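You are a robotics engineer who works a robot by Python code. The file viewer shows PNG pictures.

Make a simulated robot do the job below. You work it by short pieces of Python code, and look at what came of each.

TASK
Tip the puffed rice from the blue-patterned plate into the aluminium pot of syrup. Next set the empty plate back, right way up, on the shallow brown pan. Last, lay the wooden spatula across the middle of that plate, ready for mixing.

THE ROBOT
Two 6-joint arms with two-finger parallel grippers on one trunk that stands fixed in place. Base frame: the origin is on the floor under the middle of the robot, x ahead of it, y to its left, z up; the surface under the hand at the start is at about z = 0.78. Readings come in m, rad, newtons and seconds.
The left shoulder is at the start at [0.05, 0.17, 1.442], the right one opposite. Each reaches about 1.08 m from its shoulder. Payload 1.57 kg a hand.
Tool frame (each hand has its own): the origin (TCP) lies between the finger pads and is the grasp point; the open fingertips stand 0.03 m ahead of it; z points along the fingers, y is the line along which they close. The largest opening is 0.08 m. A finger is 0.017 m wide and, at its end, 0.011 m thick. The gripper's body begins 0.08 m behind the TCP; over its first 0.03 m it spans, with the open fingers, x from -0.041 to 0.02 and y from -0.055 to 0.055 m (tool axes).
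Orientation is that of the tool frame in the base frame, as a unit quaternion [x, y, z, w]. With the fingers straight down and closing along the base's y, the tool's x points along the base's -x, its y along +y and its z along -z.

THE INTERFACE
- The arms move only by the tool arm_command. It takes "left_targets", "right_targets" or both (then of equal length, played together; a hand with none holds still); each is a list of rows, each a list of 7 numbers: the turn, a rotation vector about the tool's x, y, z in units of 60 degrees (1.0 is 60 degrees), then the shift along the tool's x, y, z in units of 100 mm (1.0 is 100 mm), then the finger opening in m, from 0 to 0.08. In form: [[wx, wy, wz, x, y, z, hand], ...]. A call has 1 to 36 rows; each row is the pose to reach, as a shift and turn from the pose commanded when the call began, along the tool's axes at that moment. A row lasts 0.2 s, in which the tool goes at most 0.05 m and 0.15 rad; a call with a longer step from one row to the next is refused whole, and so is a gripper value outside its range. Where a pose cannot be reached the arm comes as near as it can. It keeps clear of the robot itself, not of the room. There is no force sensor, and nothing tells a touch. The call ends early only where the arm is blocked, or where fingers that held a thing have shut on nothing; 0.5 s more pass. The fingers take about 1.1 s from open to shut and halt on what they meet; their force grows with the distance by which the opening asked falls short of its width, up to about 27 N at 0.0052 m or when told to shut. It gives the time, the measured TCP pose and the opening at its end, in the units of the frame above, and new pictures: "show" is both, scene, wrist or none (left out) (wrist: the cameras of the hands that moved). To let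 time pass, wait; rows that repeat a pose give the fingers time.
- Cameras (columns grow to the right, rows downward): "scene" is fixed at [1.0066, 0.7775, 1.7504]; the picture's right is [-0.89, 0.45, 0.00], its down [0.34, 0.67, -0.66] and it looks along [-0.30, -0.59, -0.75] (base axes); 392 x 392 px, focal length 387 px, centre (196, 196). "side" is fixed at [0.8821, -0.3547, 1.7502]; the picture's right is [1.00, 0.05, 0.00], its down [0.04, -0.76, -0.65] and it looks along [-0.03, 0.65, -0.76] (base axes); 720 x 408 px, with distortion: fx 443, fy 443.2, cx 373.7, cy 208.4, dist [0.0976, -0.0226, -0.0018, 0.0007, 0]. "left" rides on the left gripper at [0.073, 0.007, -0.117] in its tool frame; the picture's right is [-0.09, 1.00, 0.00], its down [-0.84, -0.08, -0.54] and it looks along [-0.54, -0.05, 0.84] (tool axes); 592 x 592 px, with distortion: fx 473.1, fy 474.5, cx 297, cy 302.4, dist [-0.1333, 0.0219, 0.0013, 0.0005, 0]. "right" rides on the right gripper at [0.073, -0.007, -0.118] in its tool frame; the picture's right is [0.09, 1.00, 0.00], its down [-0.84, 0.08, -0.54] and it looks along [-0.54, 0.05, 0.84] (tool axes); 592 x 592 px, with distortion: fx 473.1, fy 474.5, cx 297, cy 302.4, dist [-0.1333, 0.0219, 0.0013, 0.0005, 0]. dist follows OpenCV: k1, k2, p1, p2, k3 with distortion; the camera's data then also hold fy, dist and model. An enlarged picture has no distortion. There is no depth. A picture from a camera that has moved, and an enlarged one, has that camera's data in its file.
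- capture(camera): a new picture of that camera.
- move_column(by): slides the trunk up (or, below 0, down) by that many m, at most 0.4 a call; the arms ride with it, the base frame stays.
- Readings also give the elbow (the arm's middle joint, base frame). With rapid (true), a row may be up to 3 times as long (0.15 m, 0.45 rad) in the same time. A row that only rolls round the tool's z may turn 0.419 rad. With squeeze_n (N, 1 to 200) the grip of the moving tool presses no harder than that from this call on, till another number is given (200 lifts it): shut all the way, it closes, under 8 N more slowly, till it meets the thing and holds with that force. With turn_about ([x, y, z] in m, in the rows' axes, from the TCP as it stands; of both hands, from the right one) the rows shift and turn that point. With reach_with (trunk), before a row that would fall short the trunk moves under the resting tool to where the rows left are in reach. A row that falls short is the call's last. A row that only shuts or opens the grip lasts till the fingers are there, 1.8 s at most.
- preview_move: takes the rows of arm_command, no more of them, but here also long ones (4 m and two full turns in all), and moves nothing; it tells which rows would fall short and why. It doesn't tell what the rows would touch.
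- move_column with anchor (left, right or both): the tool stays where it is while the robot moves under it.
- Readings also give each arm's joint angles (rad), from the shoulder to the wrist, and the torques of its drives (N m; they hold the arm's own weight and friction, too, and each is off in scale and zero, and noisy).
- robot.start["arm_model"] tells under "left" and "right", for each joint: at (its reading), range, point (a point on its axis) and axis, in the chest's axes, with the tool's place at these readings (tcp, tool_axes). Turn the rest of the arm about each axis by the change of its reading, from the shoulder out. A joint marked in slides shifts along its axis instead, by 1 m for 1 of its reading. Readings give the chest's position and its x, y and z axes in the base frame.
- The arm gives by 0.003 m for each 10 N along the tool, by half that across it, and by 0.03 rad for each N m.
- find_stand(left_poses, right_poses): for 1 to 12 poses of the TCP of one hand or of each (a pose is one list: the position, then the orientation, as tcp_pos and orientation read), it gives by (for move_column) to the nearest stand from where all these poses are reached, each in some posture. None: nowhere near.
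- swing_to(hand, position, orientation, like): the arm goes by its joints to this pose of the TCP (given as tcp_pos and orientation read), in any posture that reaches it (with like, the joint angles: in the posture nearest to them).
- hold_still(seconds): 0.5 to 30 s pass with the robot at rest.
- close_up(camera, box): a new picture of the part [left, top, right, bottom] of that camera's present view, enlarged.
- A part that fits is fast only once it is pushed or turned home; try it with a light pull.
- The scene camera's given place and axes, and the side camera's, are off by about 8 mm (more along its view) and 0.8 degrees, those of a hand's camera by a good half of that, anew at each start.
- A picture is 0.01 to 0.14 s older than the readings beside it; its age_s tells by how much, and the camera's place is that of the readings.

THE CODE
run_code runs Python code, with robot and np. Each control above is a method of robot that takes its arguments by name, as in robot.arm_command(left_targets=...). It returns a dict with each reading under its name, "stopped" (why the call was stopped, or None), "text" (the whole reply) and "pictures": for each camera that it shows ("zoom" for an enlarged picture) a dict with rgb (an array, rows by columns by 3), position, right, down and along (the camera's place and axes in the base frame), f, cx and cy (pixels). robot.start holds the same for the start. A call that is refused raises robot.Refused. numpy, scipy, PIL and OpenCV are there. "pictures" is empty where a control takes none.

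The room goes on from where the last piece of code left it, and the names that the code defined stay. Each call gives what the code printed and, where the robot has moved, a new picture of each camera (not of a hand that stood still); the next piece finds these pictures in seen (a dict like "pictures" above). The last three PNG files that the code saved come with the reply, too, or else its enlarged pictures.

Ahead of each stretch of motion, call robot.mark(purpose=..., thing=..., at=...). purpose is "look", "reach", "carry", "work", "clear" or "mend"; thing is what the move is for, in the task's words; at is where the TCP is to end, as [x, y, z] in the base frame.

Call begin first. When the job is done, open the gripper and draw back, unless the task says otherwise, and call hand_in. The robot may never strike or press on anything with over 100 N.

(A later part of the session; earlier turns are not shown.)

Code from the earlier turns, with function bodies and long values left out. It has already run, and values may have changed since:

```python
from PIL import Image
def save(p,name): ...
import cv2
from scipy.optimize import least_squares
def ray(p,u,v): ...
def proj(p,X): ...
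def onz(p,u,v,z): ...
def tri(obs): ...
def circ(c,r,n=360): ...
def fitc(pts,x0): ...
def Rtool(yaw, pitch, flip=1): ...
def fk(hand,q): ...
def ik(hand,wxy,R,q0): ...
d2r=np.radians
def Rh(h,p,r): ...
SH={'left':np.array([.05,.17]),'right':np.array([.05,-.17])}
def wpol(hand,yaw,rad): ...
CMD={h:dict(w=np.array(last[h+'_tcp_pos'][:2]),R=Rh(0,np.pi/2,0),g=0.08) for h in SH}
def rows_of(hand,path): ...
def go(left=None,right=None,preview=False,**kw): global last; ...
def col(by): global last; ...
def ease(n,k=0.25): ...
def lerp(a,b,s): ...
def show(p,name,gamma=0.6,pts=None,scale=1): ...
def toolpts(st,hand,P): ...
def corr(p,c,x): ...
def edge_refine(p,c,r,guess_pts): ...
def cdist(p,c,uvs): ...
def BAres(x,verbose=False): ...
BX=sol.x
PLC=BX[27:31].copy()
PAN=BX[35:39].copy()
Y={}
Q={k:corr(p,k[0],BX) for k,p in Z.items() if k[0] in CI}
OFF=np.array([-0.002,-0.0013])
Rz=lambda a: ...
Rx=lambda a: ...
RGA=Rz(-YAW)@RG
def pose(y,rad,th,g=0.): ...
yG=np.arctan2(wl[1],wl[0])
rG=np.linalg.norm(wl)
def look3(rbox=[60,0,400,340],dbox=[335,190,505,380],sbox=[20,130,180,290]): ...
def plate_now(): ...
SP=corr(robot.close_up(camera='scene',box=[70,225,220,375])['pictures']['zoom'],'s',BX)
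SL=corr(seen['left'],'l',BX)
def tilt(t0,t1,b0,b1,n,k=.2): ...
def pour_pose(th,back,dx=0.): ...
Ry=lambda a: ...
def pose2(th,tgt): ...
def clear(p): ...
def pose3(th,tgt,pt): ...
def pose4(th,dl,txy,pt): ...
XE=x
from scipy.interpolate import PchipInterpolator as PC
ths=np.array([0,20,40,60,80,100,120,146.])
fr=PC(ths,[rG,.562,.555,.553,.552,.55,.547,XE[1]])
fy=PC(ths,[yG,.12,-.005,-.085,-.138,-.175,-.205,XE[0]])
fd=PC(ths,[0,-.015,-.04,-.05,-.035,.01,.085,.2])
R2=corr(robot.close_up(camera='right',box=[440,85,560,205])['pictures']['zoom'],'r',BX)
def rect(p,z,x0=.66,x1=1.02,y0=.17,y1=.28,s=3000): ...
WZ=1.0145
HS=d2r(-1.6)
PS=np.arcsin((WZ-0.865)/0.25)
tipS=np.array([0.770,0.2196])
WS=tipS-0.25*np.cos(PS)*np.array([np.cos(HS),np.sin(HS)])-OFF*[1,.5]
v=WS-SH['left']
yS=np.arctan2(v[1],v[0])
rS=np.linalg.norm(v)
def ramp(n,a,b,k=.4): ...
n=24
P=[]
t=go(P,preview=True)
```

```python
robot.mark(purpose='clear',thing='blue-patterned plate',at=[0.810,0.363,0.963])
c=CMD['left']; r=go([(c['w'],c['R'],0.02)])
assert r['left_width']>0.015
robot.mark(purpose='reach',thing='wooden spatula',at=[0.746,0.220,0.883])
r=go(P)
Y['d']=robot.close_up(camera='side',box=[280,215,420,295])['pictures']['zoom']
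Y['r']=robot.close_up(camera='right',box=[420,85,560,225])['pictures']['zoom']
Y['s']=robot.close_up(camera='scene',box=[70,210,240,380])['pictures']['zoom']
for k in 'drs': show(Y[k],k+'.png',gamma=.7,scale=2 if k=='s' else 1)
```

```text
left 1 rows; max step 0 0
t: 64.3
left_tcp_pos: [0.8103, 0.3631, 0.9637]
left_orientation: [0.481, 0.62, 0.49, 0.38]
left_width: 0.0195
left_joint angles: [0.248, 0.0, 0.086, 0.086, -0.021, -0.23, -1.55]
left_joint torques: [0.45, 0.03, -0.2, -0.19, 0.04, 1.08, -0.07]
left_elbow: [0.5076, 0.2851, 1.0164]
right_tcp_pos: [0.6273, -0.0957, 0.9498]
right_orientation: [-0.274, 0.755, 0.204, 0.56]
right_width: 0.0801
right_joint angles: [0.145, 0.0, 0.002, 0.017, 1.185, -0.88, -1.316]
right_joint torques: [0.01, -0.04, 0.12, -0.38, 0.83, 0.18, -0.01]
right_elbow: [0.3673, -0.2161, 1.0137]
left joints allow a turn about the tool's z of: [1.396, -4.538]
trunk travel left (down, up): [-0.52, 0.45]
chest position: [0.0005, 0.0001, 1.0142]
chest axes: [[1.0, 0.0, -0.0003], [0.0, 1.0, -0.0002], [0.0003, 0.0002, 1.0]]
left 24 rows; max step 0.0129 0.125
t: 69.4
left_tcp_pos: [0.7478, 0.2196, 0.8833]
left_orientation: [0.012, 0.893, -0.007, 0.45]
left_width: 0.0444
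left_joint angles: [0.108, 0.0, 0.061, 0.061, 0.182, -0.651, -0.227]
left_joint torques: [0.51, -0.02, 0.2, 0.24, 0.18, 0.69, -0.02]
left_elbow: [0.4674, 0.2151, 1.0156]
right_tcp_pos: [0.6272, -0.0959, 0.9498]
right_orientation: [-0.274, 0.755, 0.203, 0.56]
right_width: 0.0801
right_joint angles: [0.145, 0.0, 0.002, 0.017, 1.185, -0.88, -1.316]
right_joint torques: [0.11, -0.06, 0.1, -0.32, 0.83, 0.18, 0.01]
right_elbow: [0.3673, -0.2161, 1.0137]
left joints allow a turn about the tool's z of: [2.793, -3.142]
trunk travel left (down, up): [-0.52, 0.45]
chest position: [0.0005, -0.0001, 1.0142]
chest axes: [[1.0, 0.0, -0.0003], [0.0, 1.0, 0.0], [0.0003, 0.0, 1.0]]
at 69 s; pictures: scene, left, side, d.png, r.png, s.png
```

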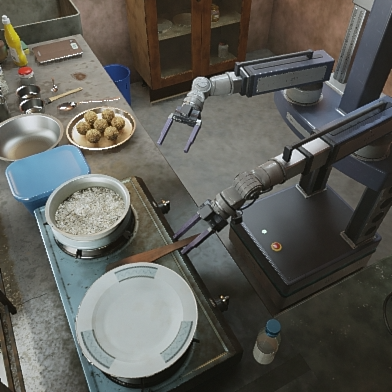

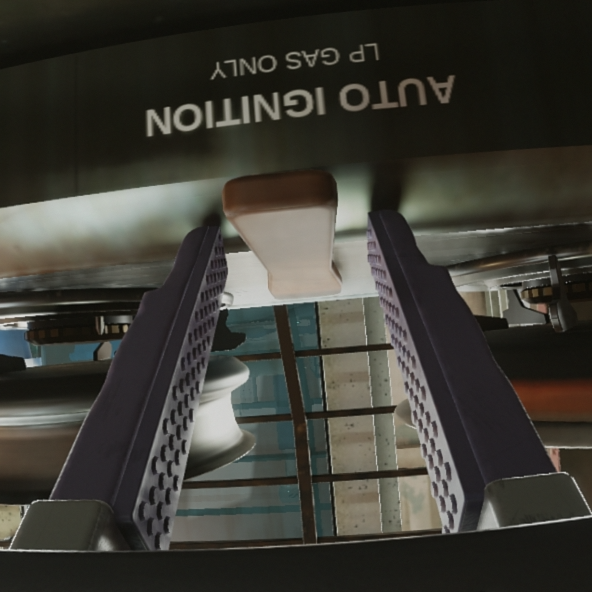

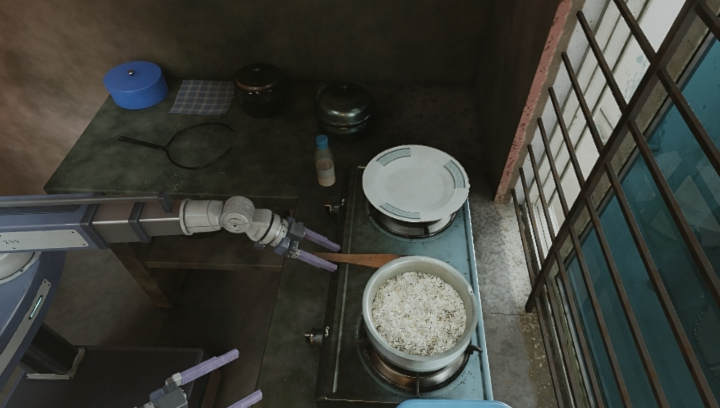

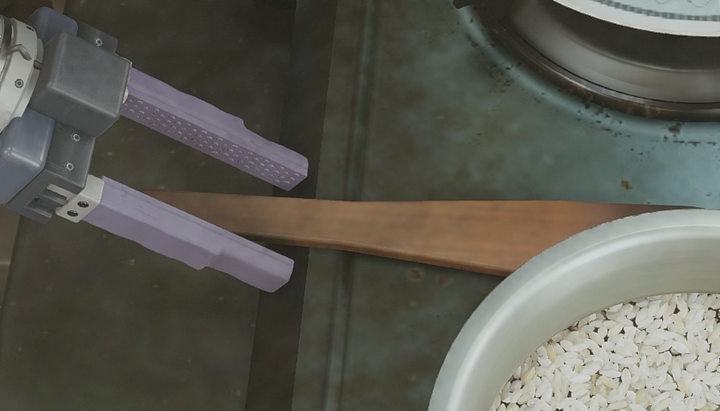

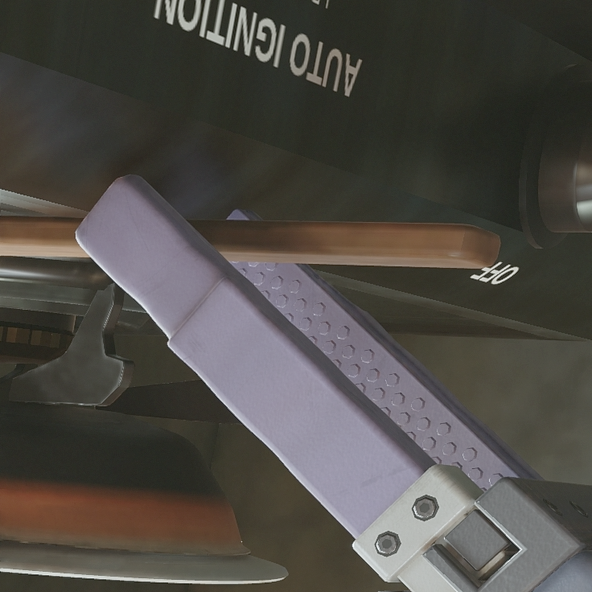

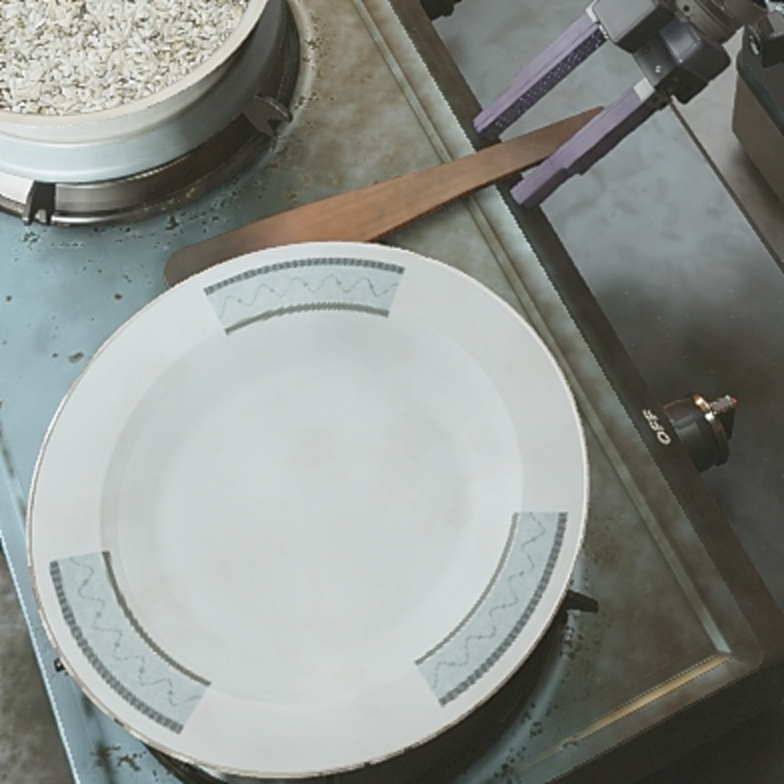

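```python
Ps=corr(Y['s'],'s',BX)
E=np.array([onz(Ps,u/2,v/2,.9573) for u,v in [(28,520),(590,500),(330,241),(300,779)]])
PL2=least_squares(lambda x:np.hypot(E[:,0]-x[0],E[:,1]-x[1])-x[2],[.95,.4,.13]).x; print('plate',PL2)
c=CMD['left']; r=go([(c['w'],c['R'],0.0)])
assert 0.016<r['left_width']<0.027
SG=dict(CMD['left']); SG_tcp=np.array(r['left_tcp_pos'])
robot.mark(purpose='carry',thing='wooden spatula to the middle of the plate',at=[0.862,0.381,0.976])
col(0.115); WZ+=0.115
Y['d']=robot.close_up(camera='side',box=[280,175,430,265])['pictures']['zoom']
Y['r']=robot.close_up(camera='right',box=[290,10,570,290])['pictures']['zoom']
Y['s']=robot.close_up(camera='scene',box=[80,170,230,320])['pictures']['zoom']
spat=np.array([lerp([.700,.2215,.866],[.975,.214,.866],s) for s in np.linspace(0,1,12)])
for k in 'drs': show(corr(Y[k],k,BX),k+'.png',gamma=.7,scale=2 if k=='s' else 1,pts=[(spat+[0,0,.115],(0,255,0))])
```

```text
plate [0.9519 0.398  0.1303]
left 1 rows; max step 0 0
t: 70.4
left_tcp_pos: [0.7481, 0.2197, 0.8833]
left_orientation: [0.012, 0.893, -0.007, 0.45]
left_width: 0.0218
left_joint angles: [0.108, 0.0, 0.061, 0.061, 0.183, -0.651, -0.227]
left_joint torques: [0.06, 0.02, -0.04, 0.12, 0.11, 0.72, -0.01]
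left_elbow: [0.4674, 0.2151, 1.0156]
right_tcp_pos: [0.6272, -0.0959, 0.9498]
right_orientation: [-0.274, 0.755, 0.204, 0.559]
right_width: 0.0801
right_joint angles: [0.145, 0.0, 0.002, 0.017, 1.185, -0.88, -1.316]
right_joint torques: [0.12, -0.05, 0.12, -0.28, 0.84, 0.17, 0.01]
right_elbow: [0.3673, -0.2161, 1.0137]
left joints allow a turn about the tool's z of: [2.793, -3.142]
trunk travel left (down, up): [-0.52, 0.45]
chest position: [0.0004, -0.0001, 1.0142]
chest axes: [[1.0, 0.0, -0.0002], [0.0, 1.0, 0.0], [0.0002, 0.0, 1.0]]
t: 72.3
left_tcp_pos: [0.7489, 0.2214, 0.997]
left_orientation: [0.012, 0.893, -0.007, 0.45]
left_width: 0.0214
left_joint angles: [0.108, 0.0, 0.061, 0.061, 0.183, -0.649, -0.227]
left_joint torques: [0.51, 0.01, -0.14, -0.17, 0.15, 0.8, -0.05]
left_elbow: [0.4718, 0.2128, 1.1287]
right_tcp_pos: [0.6265, -0.0949, 1.0648]
right_orientation: [-0.274, 0.755, 0.204, 0.56]
right_width: 0.0801
right_joint angles: [0.143, 0.0, 0.002, 0.017, 1.187, -0.88, -1.318]
right_joint torques: [0.65, -0.07, -0.18, -0.5, 0.92, 0.18, -0.05]
right_elbow: [0.3661, -0.2133, 1.1273]
trunk travel left (down, up): [-0.635, 0.335]
chest position: [0.0003, 0.0001, 1.1286]
chest axes: [[1.0, 0.0, -0.0003], [0.0, 1.0, 0.0], [0.0003, 0.0, 1.0]]
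at 72 s; pictures: scene, right, left, side, d.png, r.png, s.png
```

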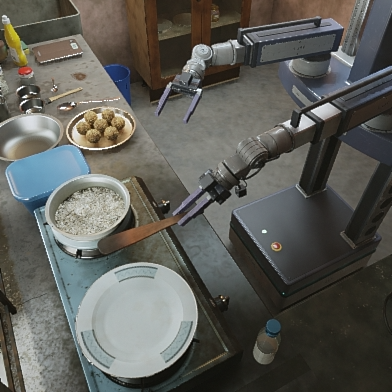

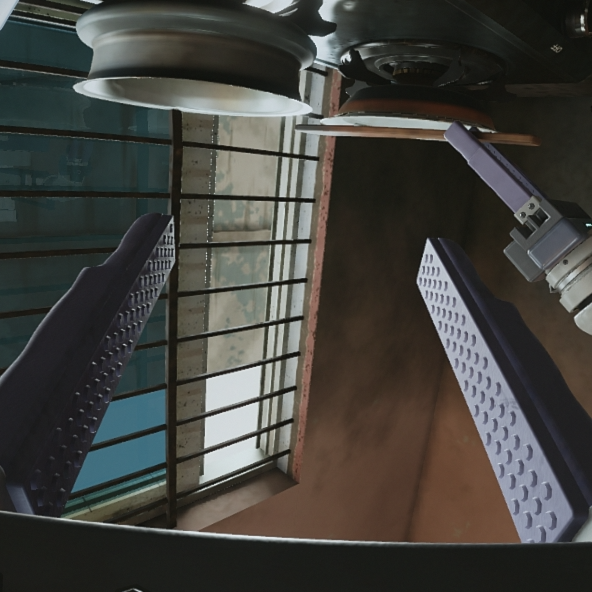

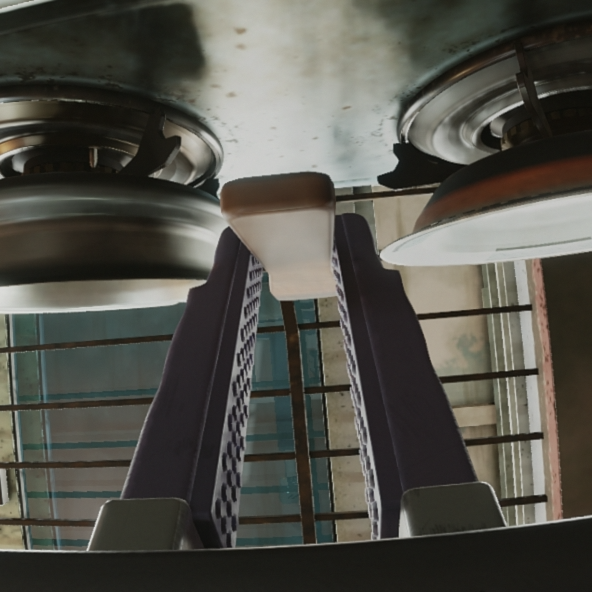

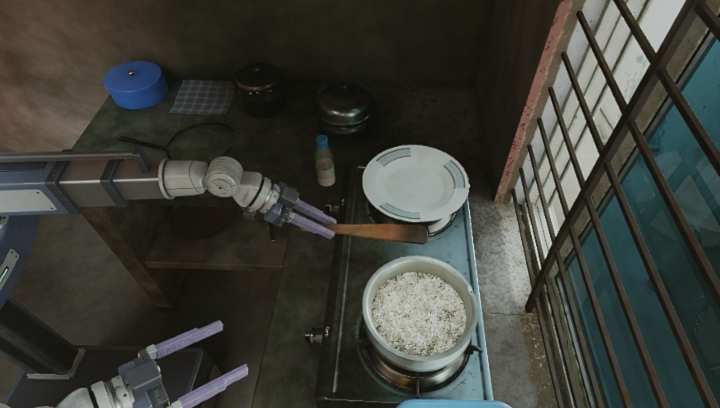

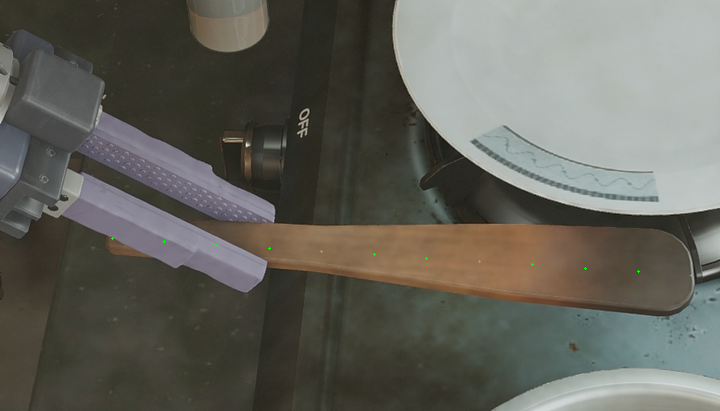

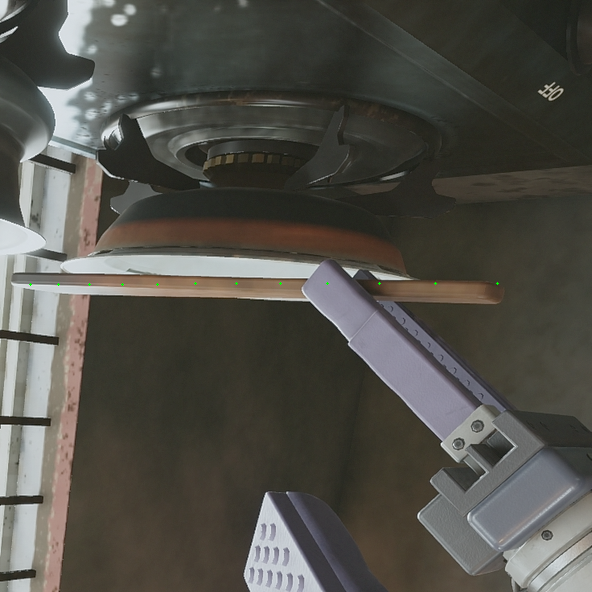

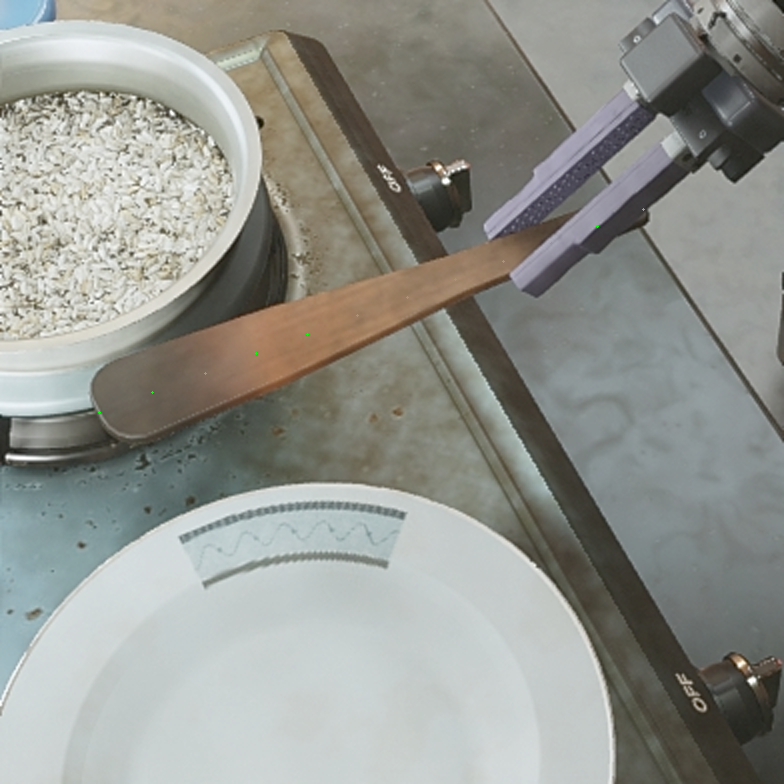

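```python
c=CMD['left']; mid0=np.array([.837,.2175]); rel=mid0-c['w']; dH=d2r(9.5)
P=[]
for s in ease(12,.4):
    m=lerp(mid0,PL2[:2],s); P.append((m-Rz(dH*s)[:2,:2]@rel,Rz(dH*s)@c['R'],0.))
r=go(P)
uS=np.array([np.cos(HS+dH),np.sin(HS+dH),0])
spat=np.array([np.r_[PL2[:2],.980]+s*uS for s in np.linspace(-.139,.139,9)])
Y['d']=robot.close_up(camera='side',box=[335,135,485,225])['pictures']['zoom']
Y['r']=robot.close_up(camera='right',box=[305,30,515,240])['pictures']['zoom']
Y['s']=robot.close_up(camera='scene',box=[60,230,220,390])['pictures']['zoom']
for k in 'drs': show(corr(Y[k],k,BX),k+'.png',gamma=.7,scale=2,pts=[(spat,(0,255,0)),(circ(np.r_[PL2[:2],.9573],.13,60),(255,0,0))])
```

```text
left 12 rows; max step 0.0237 0.019
t: 75.0
left_tcp_pos: [0.864, 0.3881, 0.9977]
left_orientation: [-0.06, 0.891, 0.032, 0.449]
left_width: 0.0214
left_joint angles: [0.293, 0.0, 0.133, 0.133, 0.202, -0.653, -0.258]
left_joint torques: [0.27, 0.0, -0.32, -0.4, 0.19, 0.95, -0.03]
left_elbow: [0.5934, 0.3347, 1.1293]
right_tcp_pos: [0.6267, -0.0948, 1.0649]
right_orientation: [-0.274, 0.755, 0.204, 0.56]
right_width: 0.0801
right_joint angles: [0.145, 0.0, 0.002, 0.017, 1.187, -0.88, -1.318]
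right_joint torques: [0.13, -0.05, 0.05, 0.06, 0.84, 0.17, 0.0]
right_elbow: [0.3661, -0.2133, 1.1273]
left joints allow a turn about the tool's z of: [2.618, -3.142]
trunk travel left (down, up): [-0.635, 0.335]
chest position: [0.0004, 0.0004, 1.1287]
chest axes: [[1.0, 0.0, -0.0005], [0.0, 1.0, -0.0003], [0.0005, 0.0003, 1.0]]
at 75 s; pictures: scene, left, side, d.png, r.png, s.png
```

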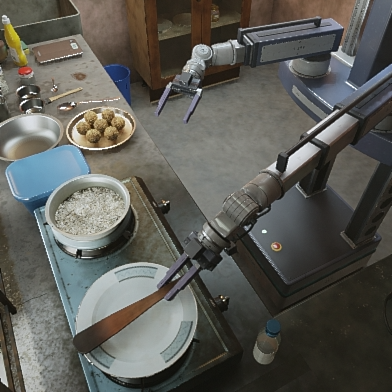

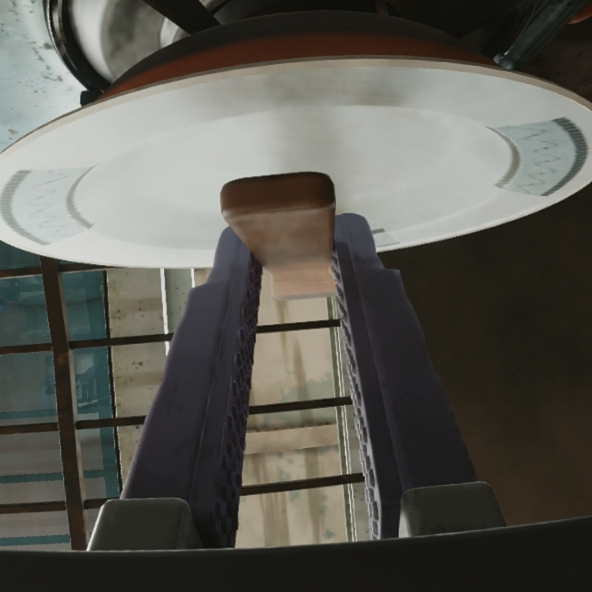

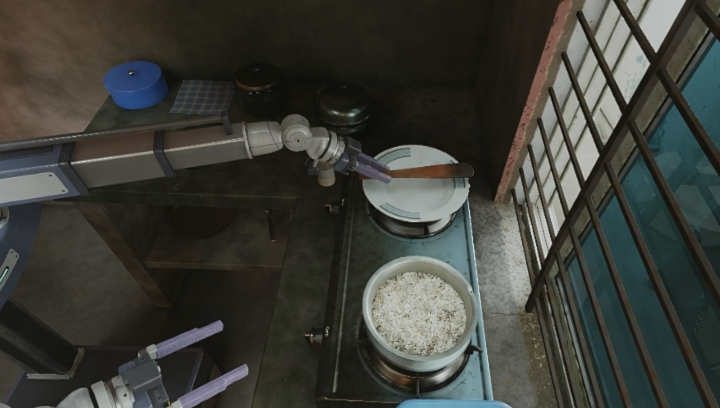

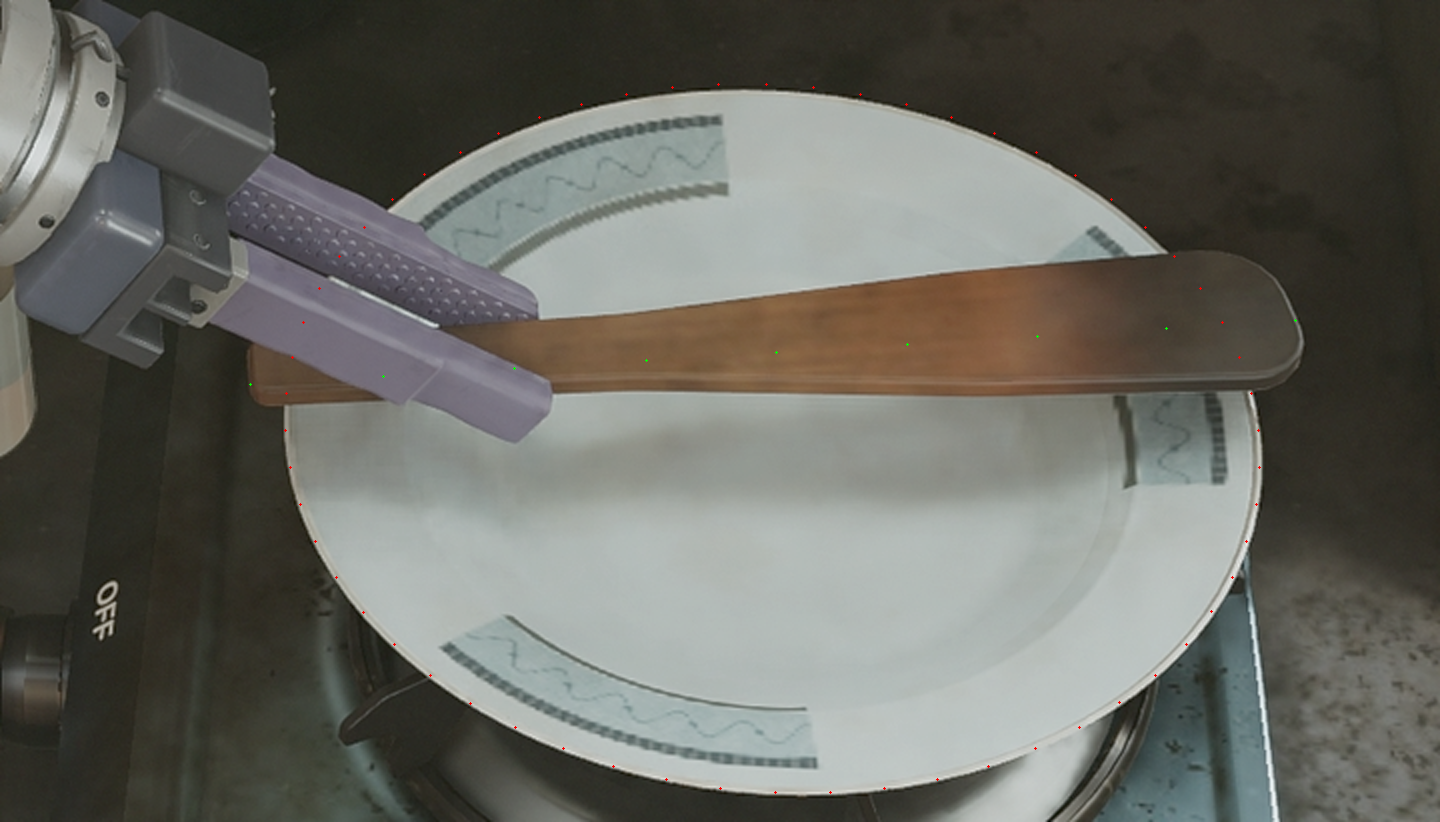

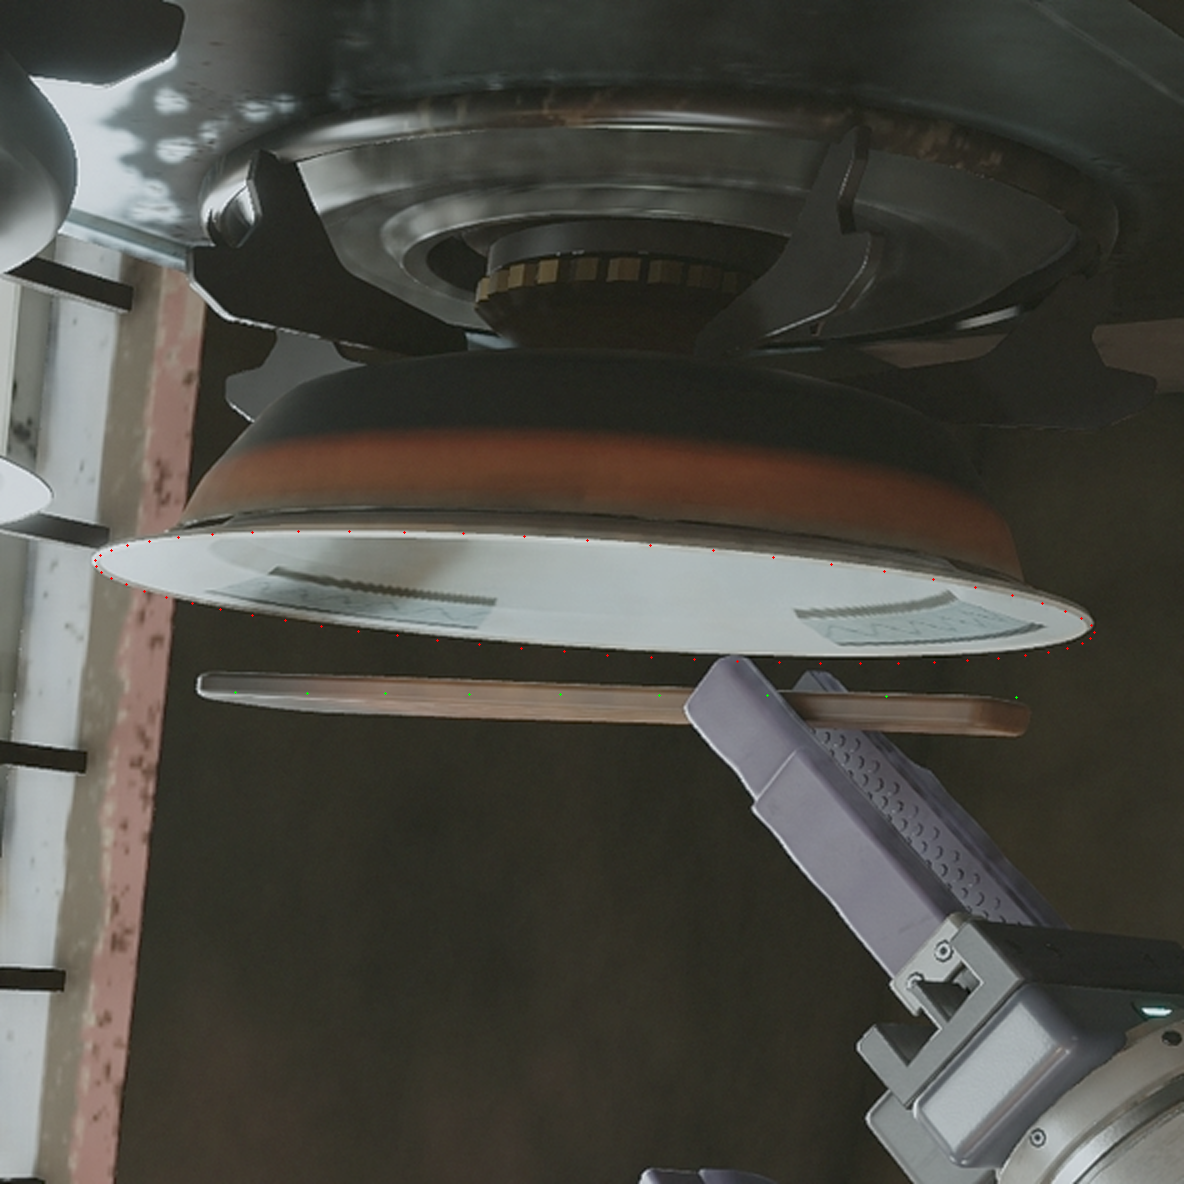

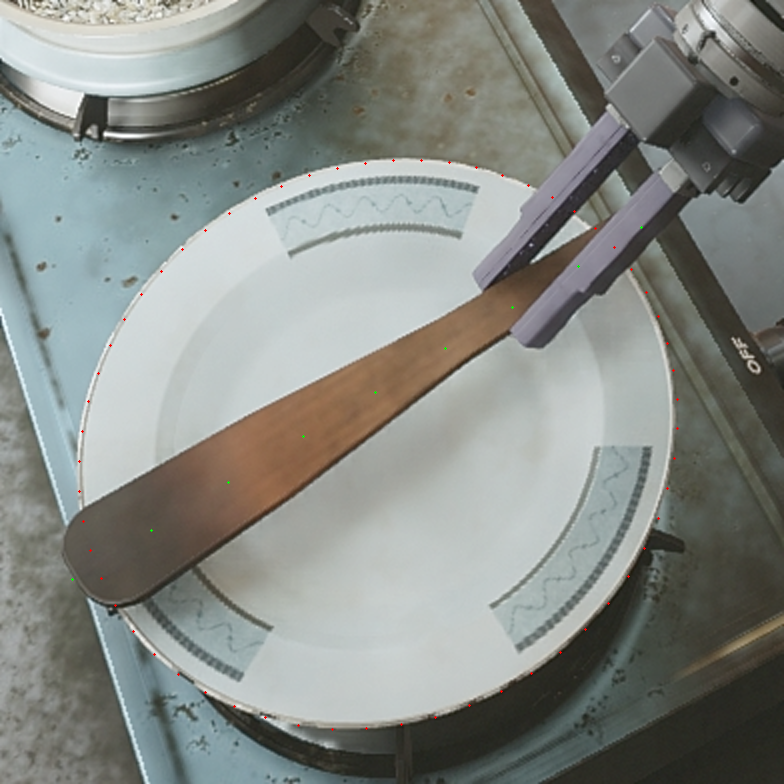

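```python
col(-0.0225); WZ-=0.0225
Y['r']=robot.close_up(camera='right',box=[305,30,515,240])['pictures']['zoom']
Y['l']=robot.close_up(camera='left',box=[190,130,390,330])['pictures']['zoom']
show(Y['r'],'r.png',gamma=.7,scale=2); show(Y['l'],'l.png',gamma=.8)
```

```text
t: 76.0
left_tcp_pos: [0.8634, 0.3876, 0.976]
left_orientation: [-0.062, 0.889, 0.03, 0.452]
left_width: 0.0214
left_joint angles: [0.293, 0.0, 0.133, 0.133, 0.211, -0.648, -0.26]
left_joint torques: [-0.04, 0.0, 0.24, 0.27, -0.11, 0.35, -0.05]
left_elbow: [0.5926, 0.3324, 1.1077]
right_tcp_pos: [0.6267, -0.0956, 1.0421]
right_orientation: [-0.274, 0.755, 0.204, 0.56]
right_width: 0.0801
right_joint angles: [0.145, 0.0, 0.002, 0.017, 1.185, -0.88, -1.318]
right_joint torques: [0.18, -0.07, -0.09, -0.15, 0.72, 0.17, 0.05]
right_elbow: [0.3691, -0.2151, 1.1075]
trunk travel left (down, up): [-0.612, 0.358]
chest position: [-0.0003, 0.001, 1.1073]
chest axes: [[1.0, 0.0, -0.0003], [0.0, 1.0, -0.0001], [0.0003, 0.0001, 1.0]]
at 76 s; pictures: scene, right, left, side, r.png, l.png
```

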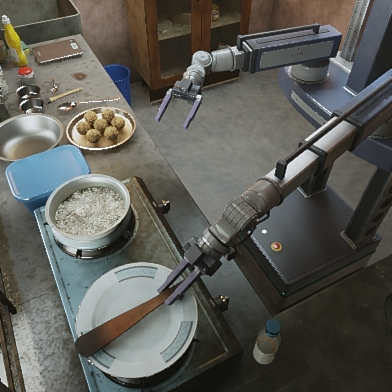

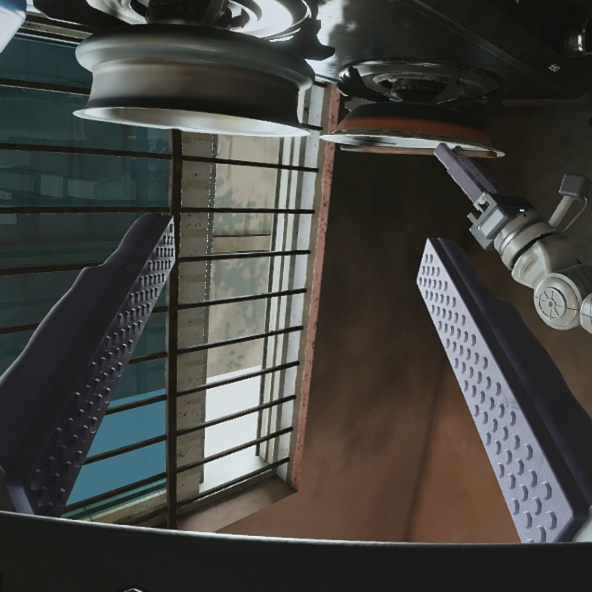

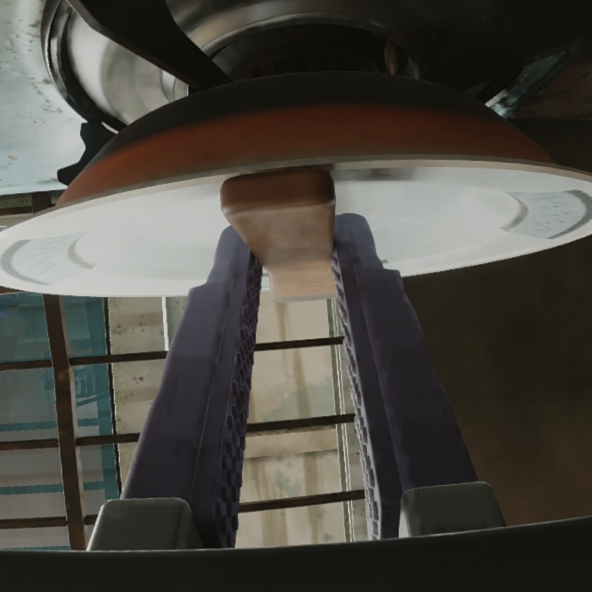

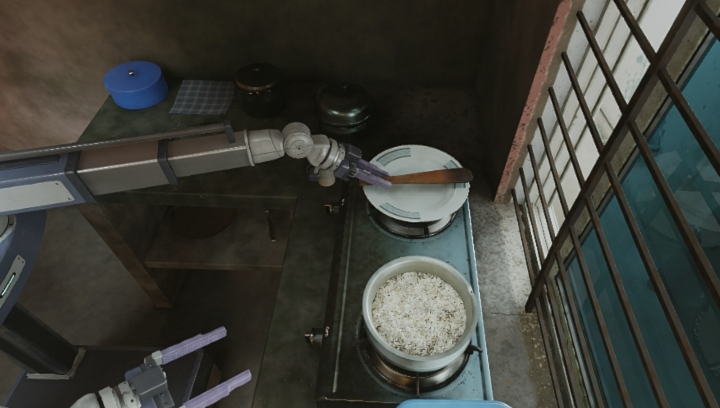

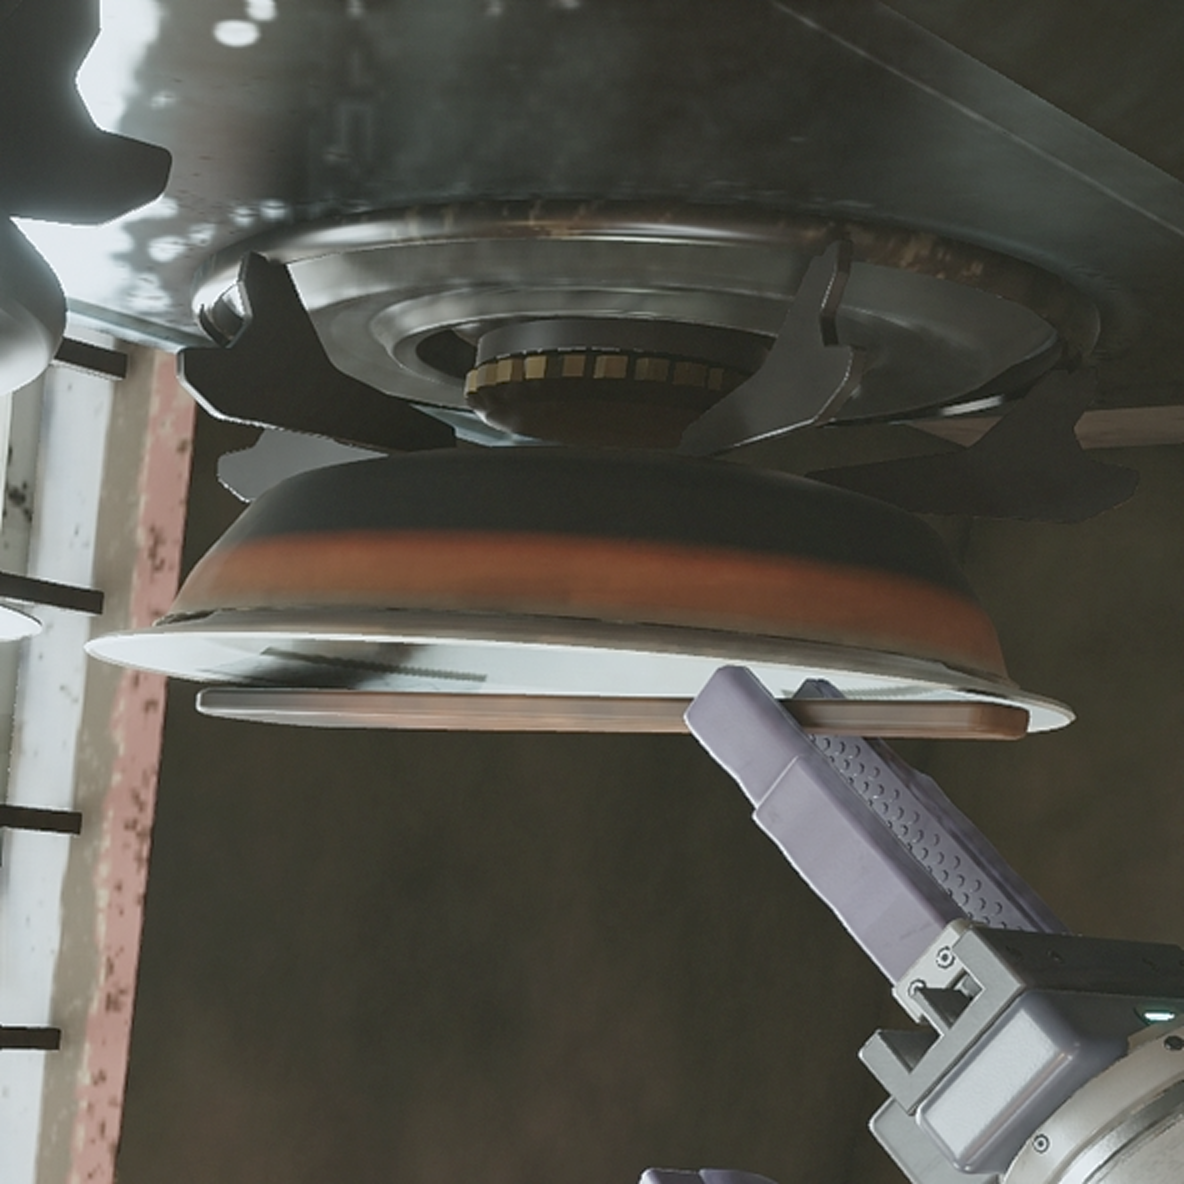

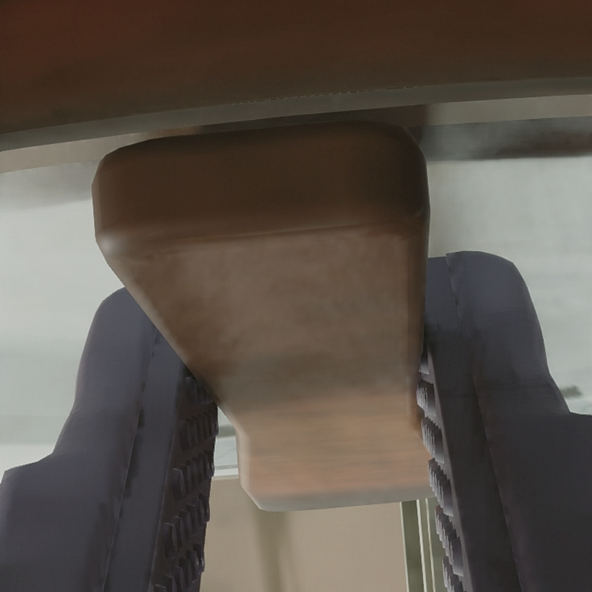

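```python
robot.mark(purpose='clear',thing='wooden spatula',at=[0.715,0.362,1.050])
c=CMD['left']; r=go([(c['w'],c['R'],0.046)])
assert r['left_width']>0.04
c=CMD['left']; n=11
P=[(c['w']-0.19*a*uS[:2],Rh(HS+dH,lerp(PS,d2r(15),b),0),float(lerp(.046,.07,a))) for a,b in zip(ramp(n,0,11),ramp(n,0,8))]
r=go(P)
Y['d']=robot.close_up(camera='side',box=[300,130,540,408])['pictures']['zoom']
Y['r']=robot.close_up(camera='right',box=[305,30,515,240])['pictures']['zoom']
Y['s']=robot.close_up(camera='scene',box=[10,160,242,392])['pictures']['zoom']
for k in 'drs': show(corr(Y[k],k,BX),k+'.png',gamma=.7,scale=2 if k!='s' else 3,pts=[(np.r_[PL2[:2],.964],(0,255,0))])
```

```text
left 1 rows; max step 0 0
t: 77.0
left_tcp_pos: [0.8633, 0.3877, 0.9748]
left_orientation: [-0.061, 0.891, 0.033, 0.449]
left_width: 0.0455
left_joint angles: [0.293, 0.0, 0.133, 0.133, 0.202, -0.653, -0.257]
left_joint torques: [-0.26, -0.02, 0.26, 0.23, 0.06, 0.69, 0.03]
left_elbow: [0.5947, 0.3338, 1.1085]
right_tcp_pos: [0.6269, -0.0954, 1.042]
right_orientation: [-0.275, 0.755, 0.204, 0.56]
right_width: 0.0801
right_joint angles: [0.145, 0.0, 0.003, 0.017, 1.185, -0.88, -1.316]
right_joint torques: [0.14, -0.07, -0.2, -0.23, 0.82, 0.18, -0.01]
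right_elbow: [0.3691, -0.2151, 1.1075]
left joints allow a turn about the tool's z of: [2.618, -3.142]
trunk travel left (down, up): [-0.612, 0.358]
chest position: [-0.0001, 0.0011, 1.1073]
chest axes: [[1.0, 0.0, -0.0004], [0.0, 1.0, -0.0002], [0.0004, 0.0002, 1.0]]
left 11 rows; max step 0.0234 0.066
t: 79.4
left_tcp_pos: [0.7101, 0.3665, 1.0501]
left_orientation: [-0.055, 0.791, 0.044, 0.608]
left_width: 0.0698
left_joint angles: [0.354, 0.0, 0.04, 0.04, 0.674, -0.337, -0.703]
left_joint torques: [0.63, -0.01, -0.22, -0.26, 0.13, 0.66, 0.01]
left_elbow: [0.4051, 0.3045, 1.1092]
right_tcp_pos: [0.6267, -0.0955, 1.0426]
right_orientation: [-0.275, 0.756, 0.204, 0.558]
right_width: 0.0801
right_joint angles: [0.143, 0.0, 0.003, 0.017, 1.18, -0.88, -1.312]
right_joint torques: [0.0, -0.06, 0.38, -0.2, 0.8, 0.19, 0.0]
right_elbow: [0.3693, -0.2178, 1.1115]
left joints allow a turn about the tool's z of: [2.269, -3.665]
trunk travel left (down, up): [-0.612, 0.358]
chest position: [0.0008, -0.0003, 1.1081]
chest axes: [[1.0, 0.0, -0.0002], [0.0, 1.0, -0.0002], [0.0002, 0.0002, 1.0]]
at 79 s; pictures: scene, left, side, d.png, r.png, s.png
```

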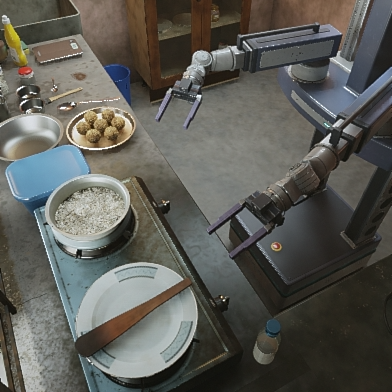

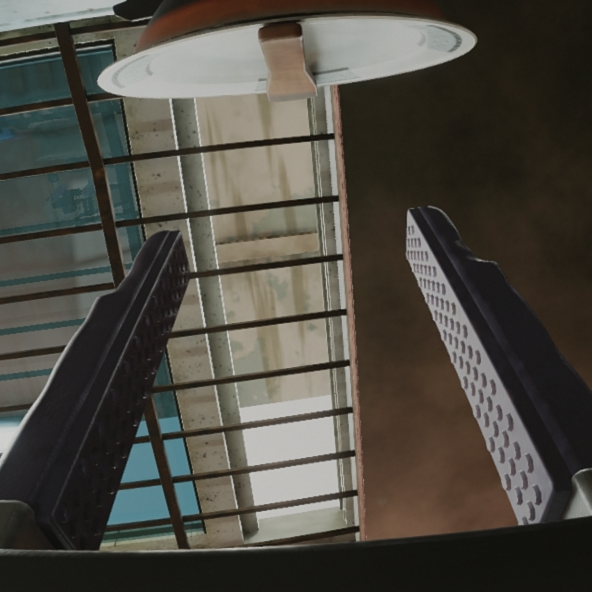

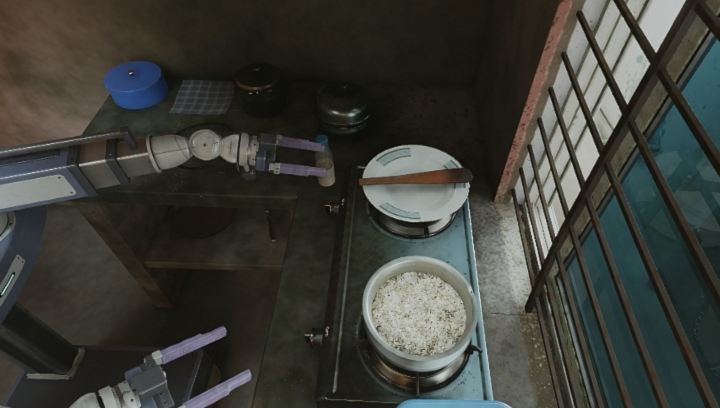

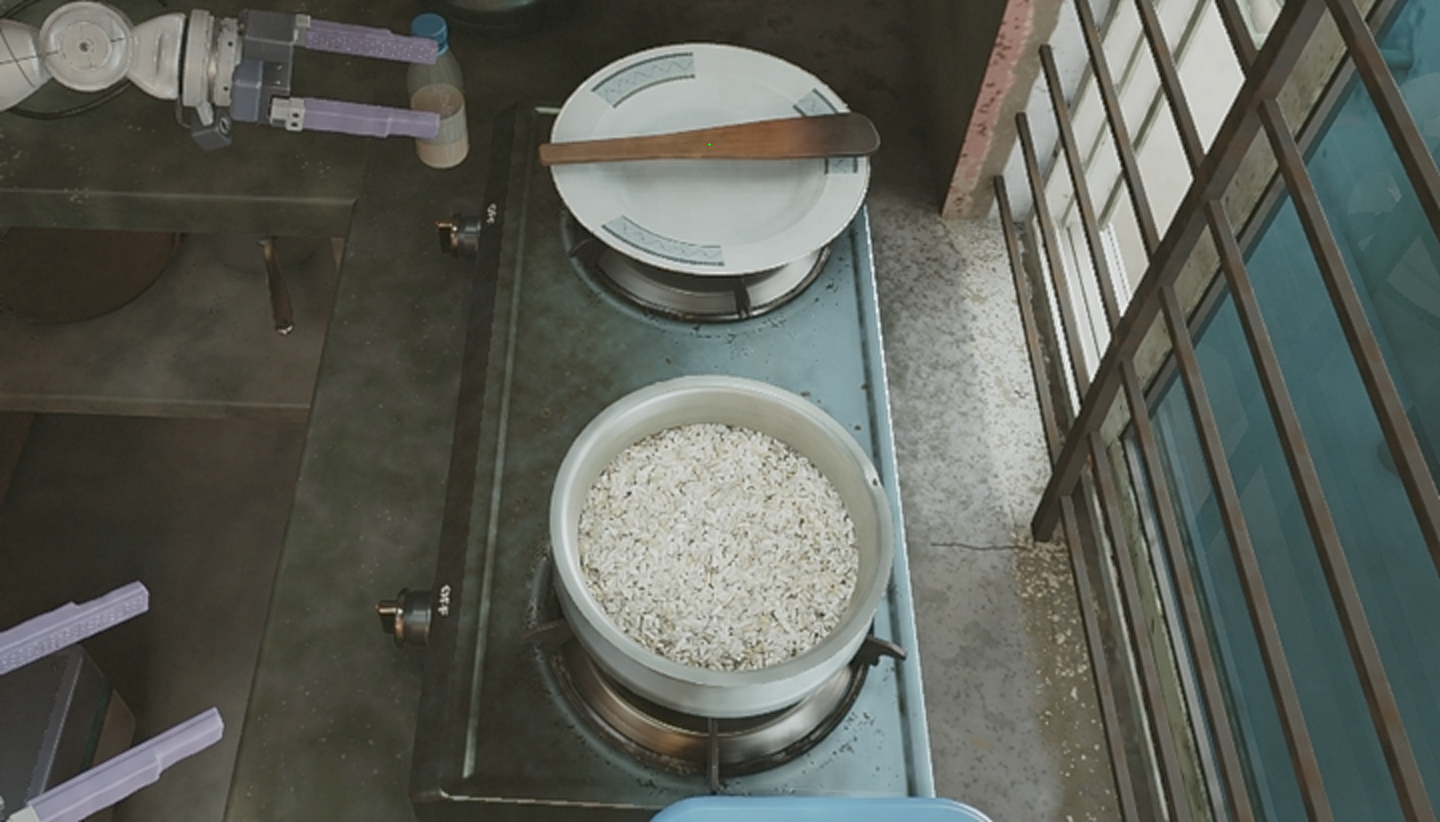

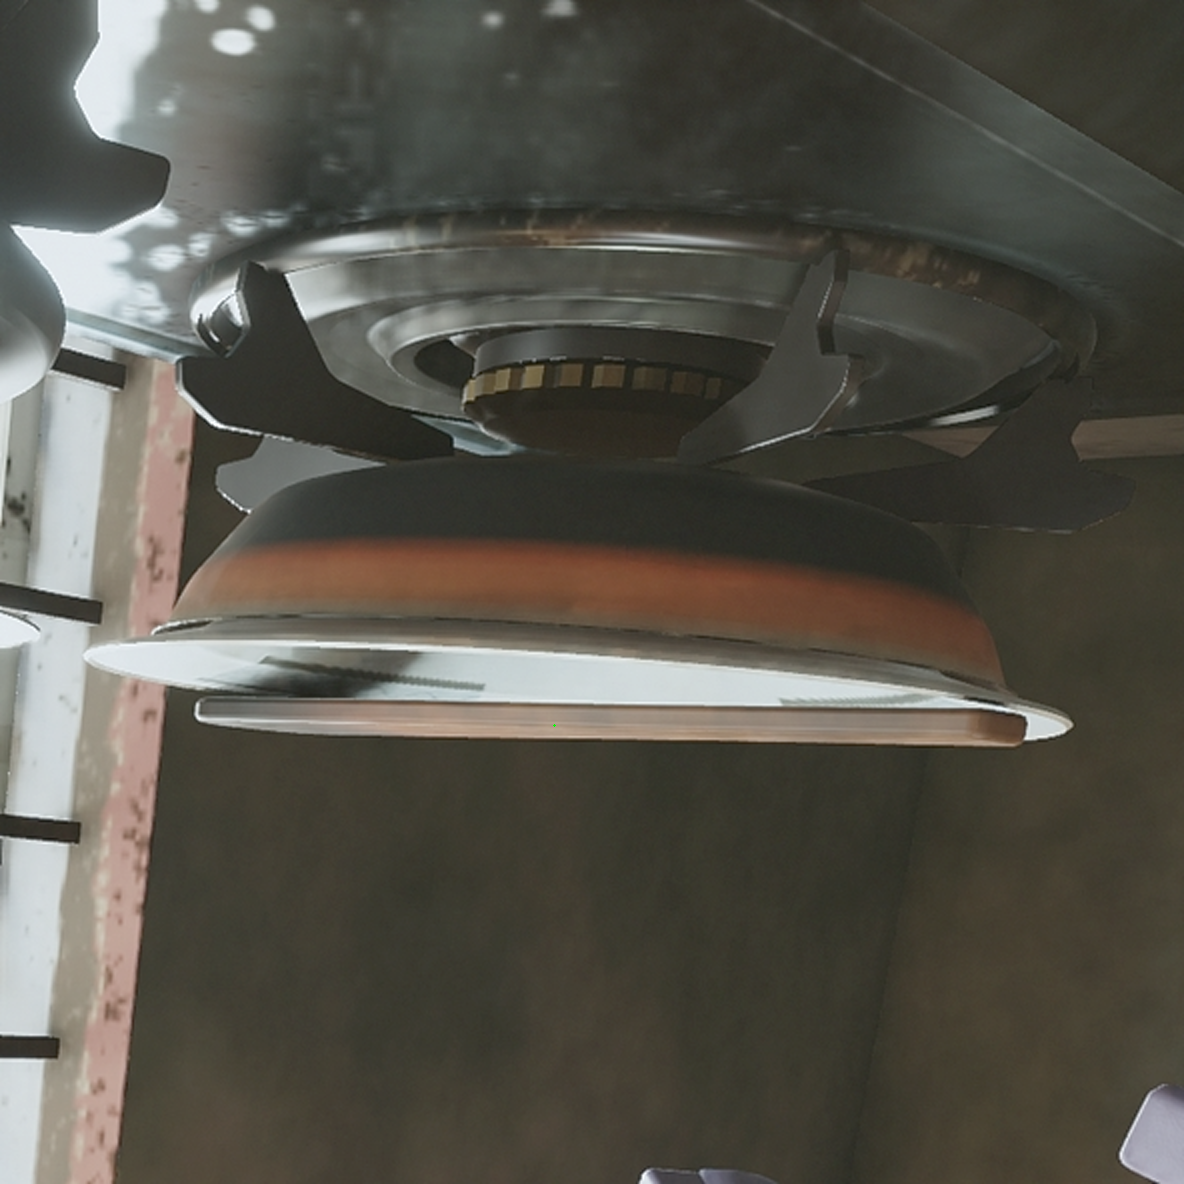

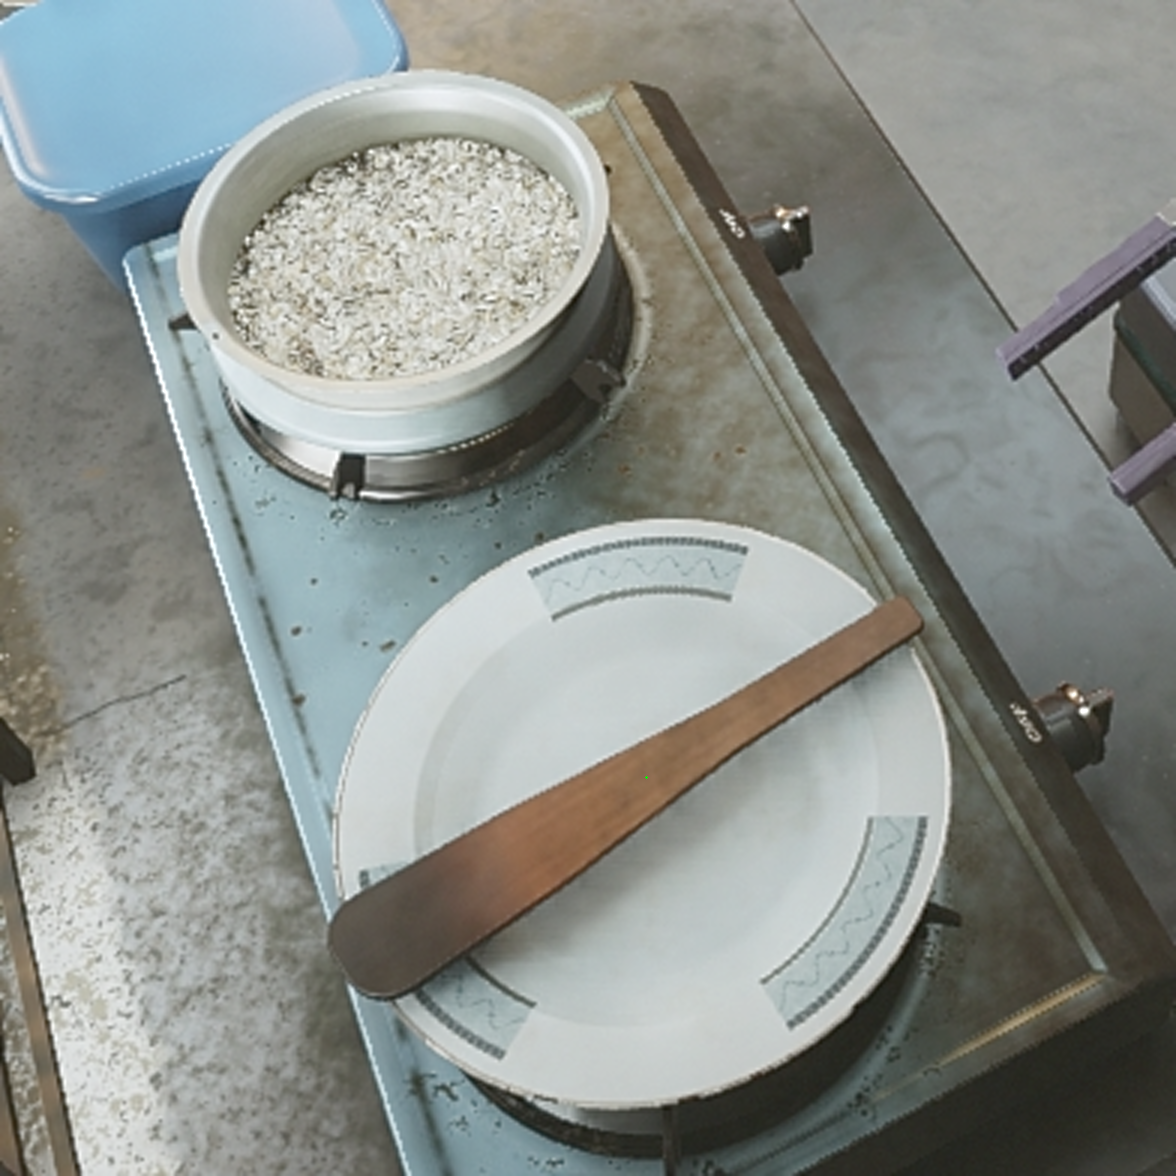

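Request:
hand_in()

```text
Handed in.
```

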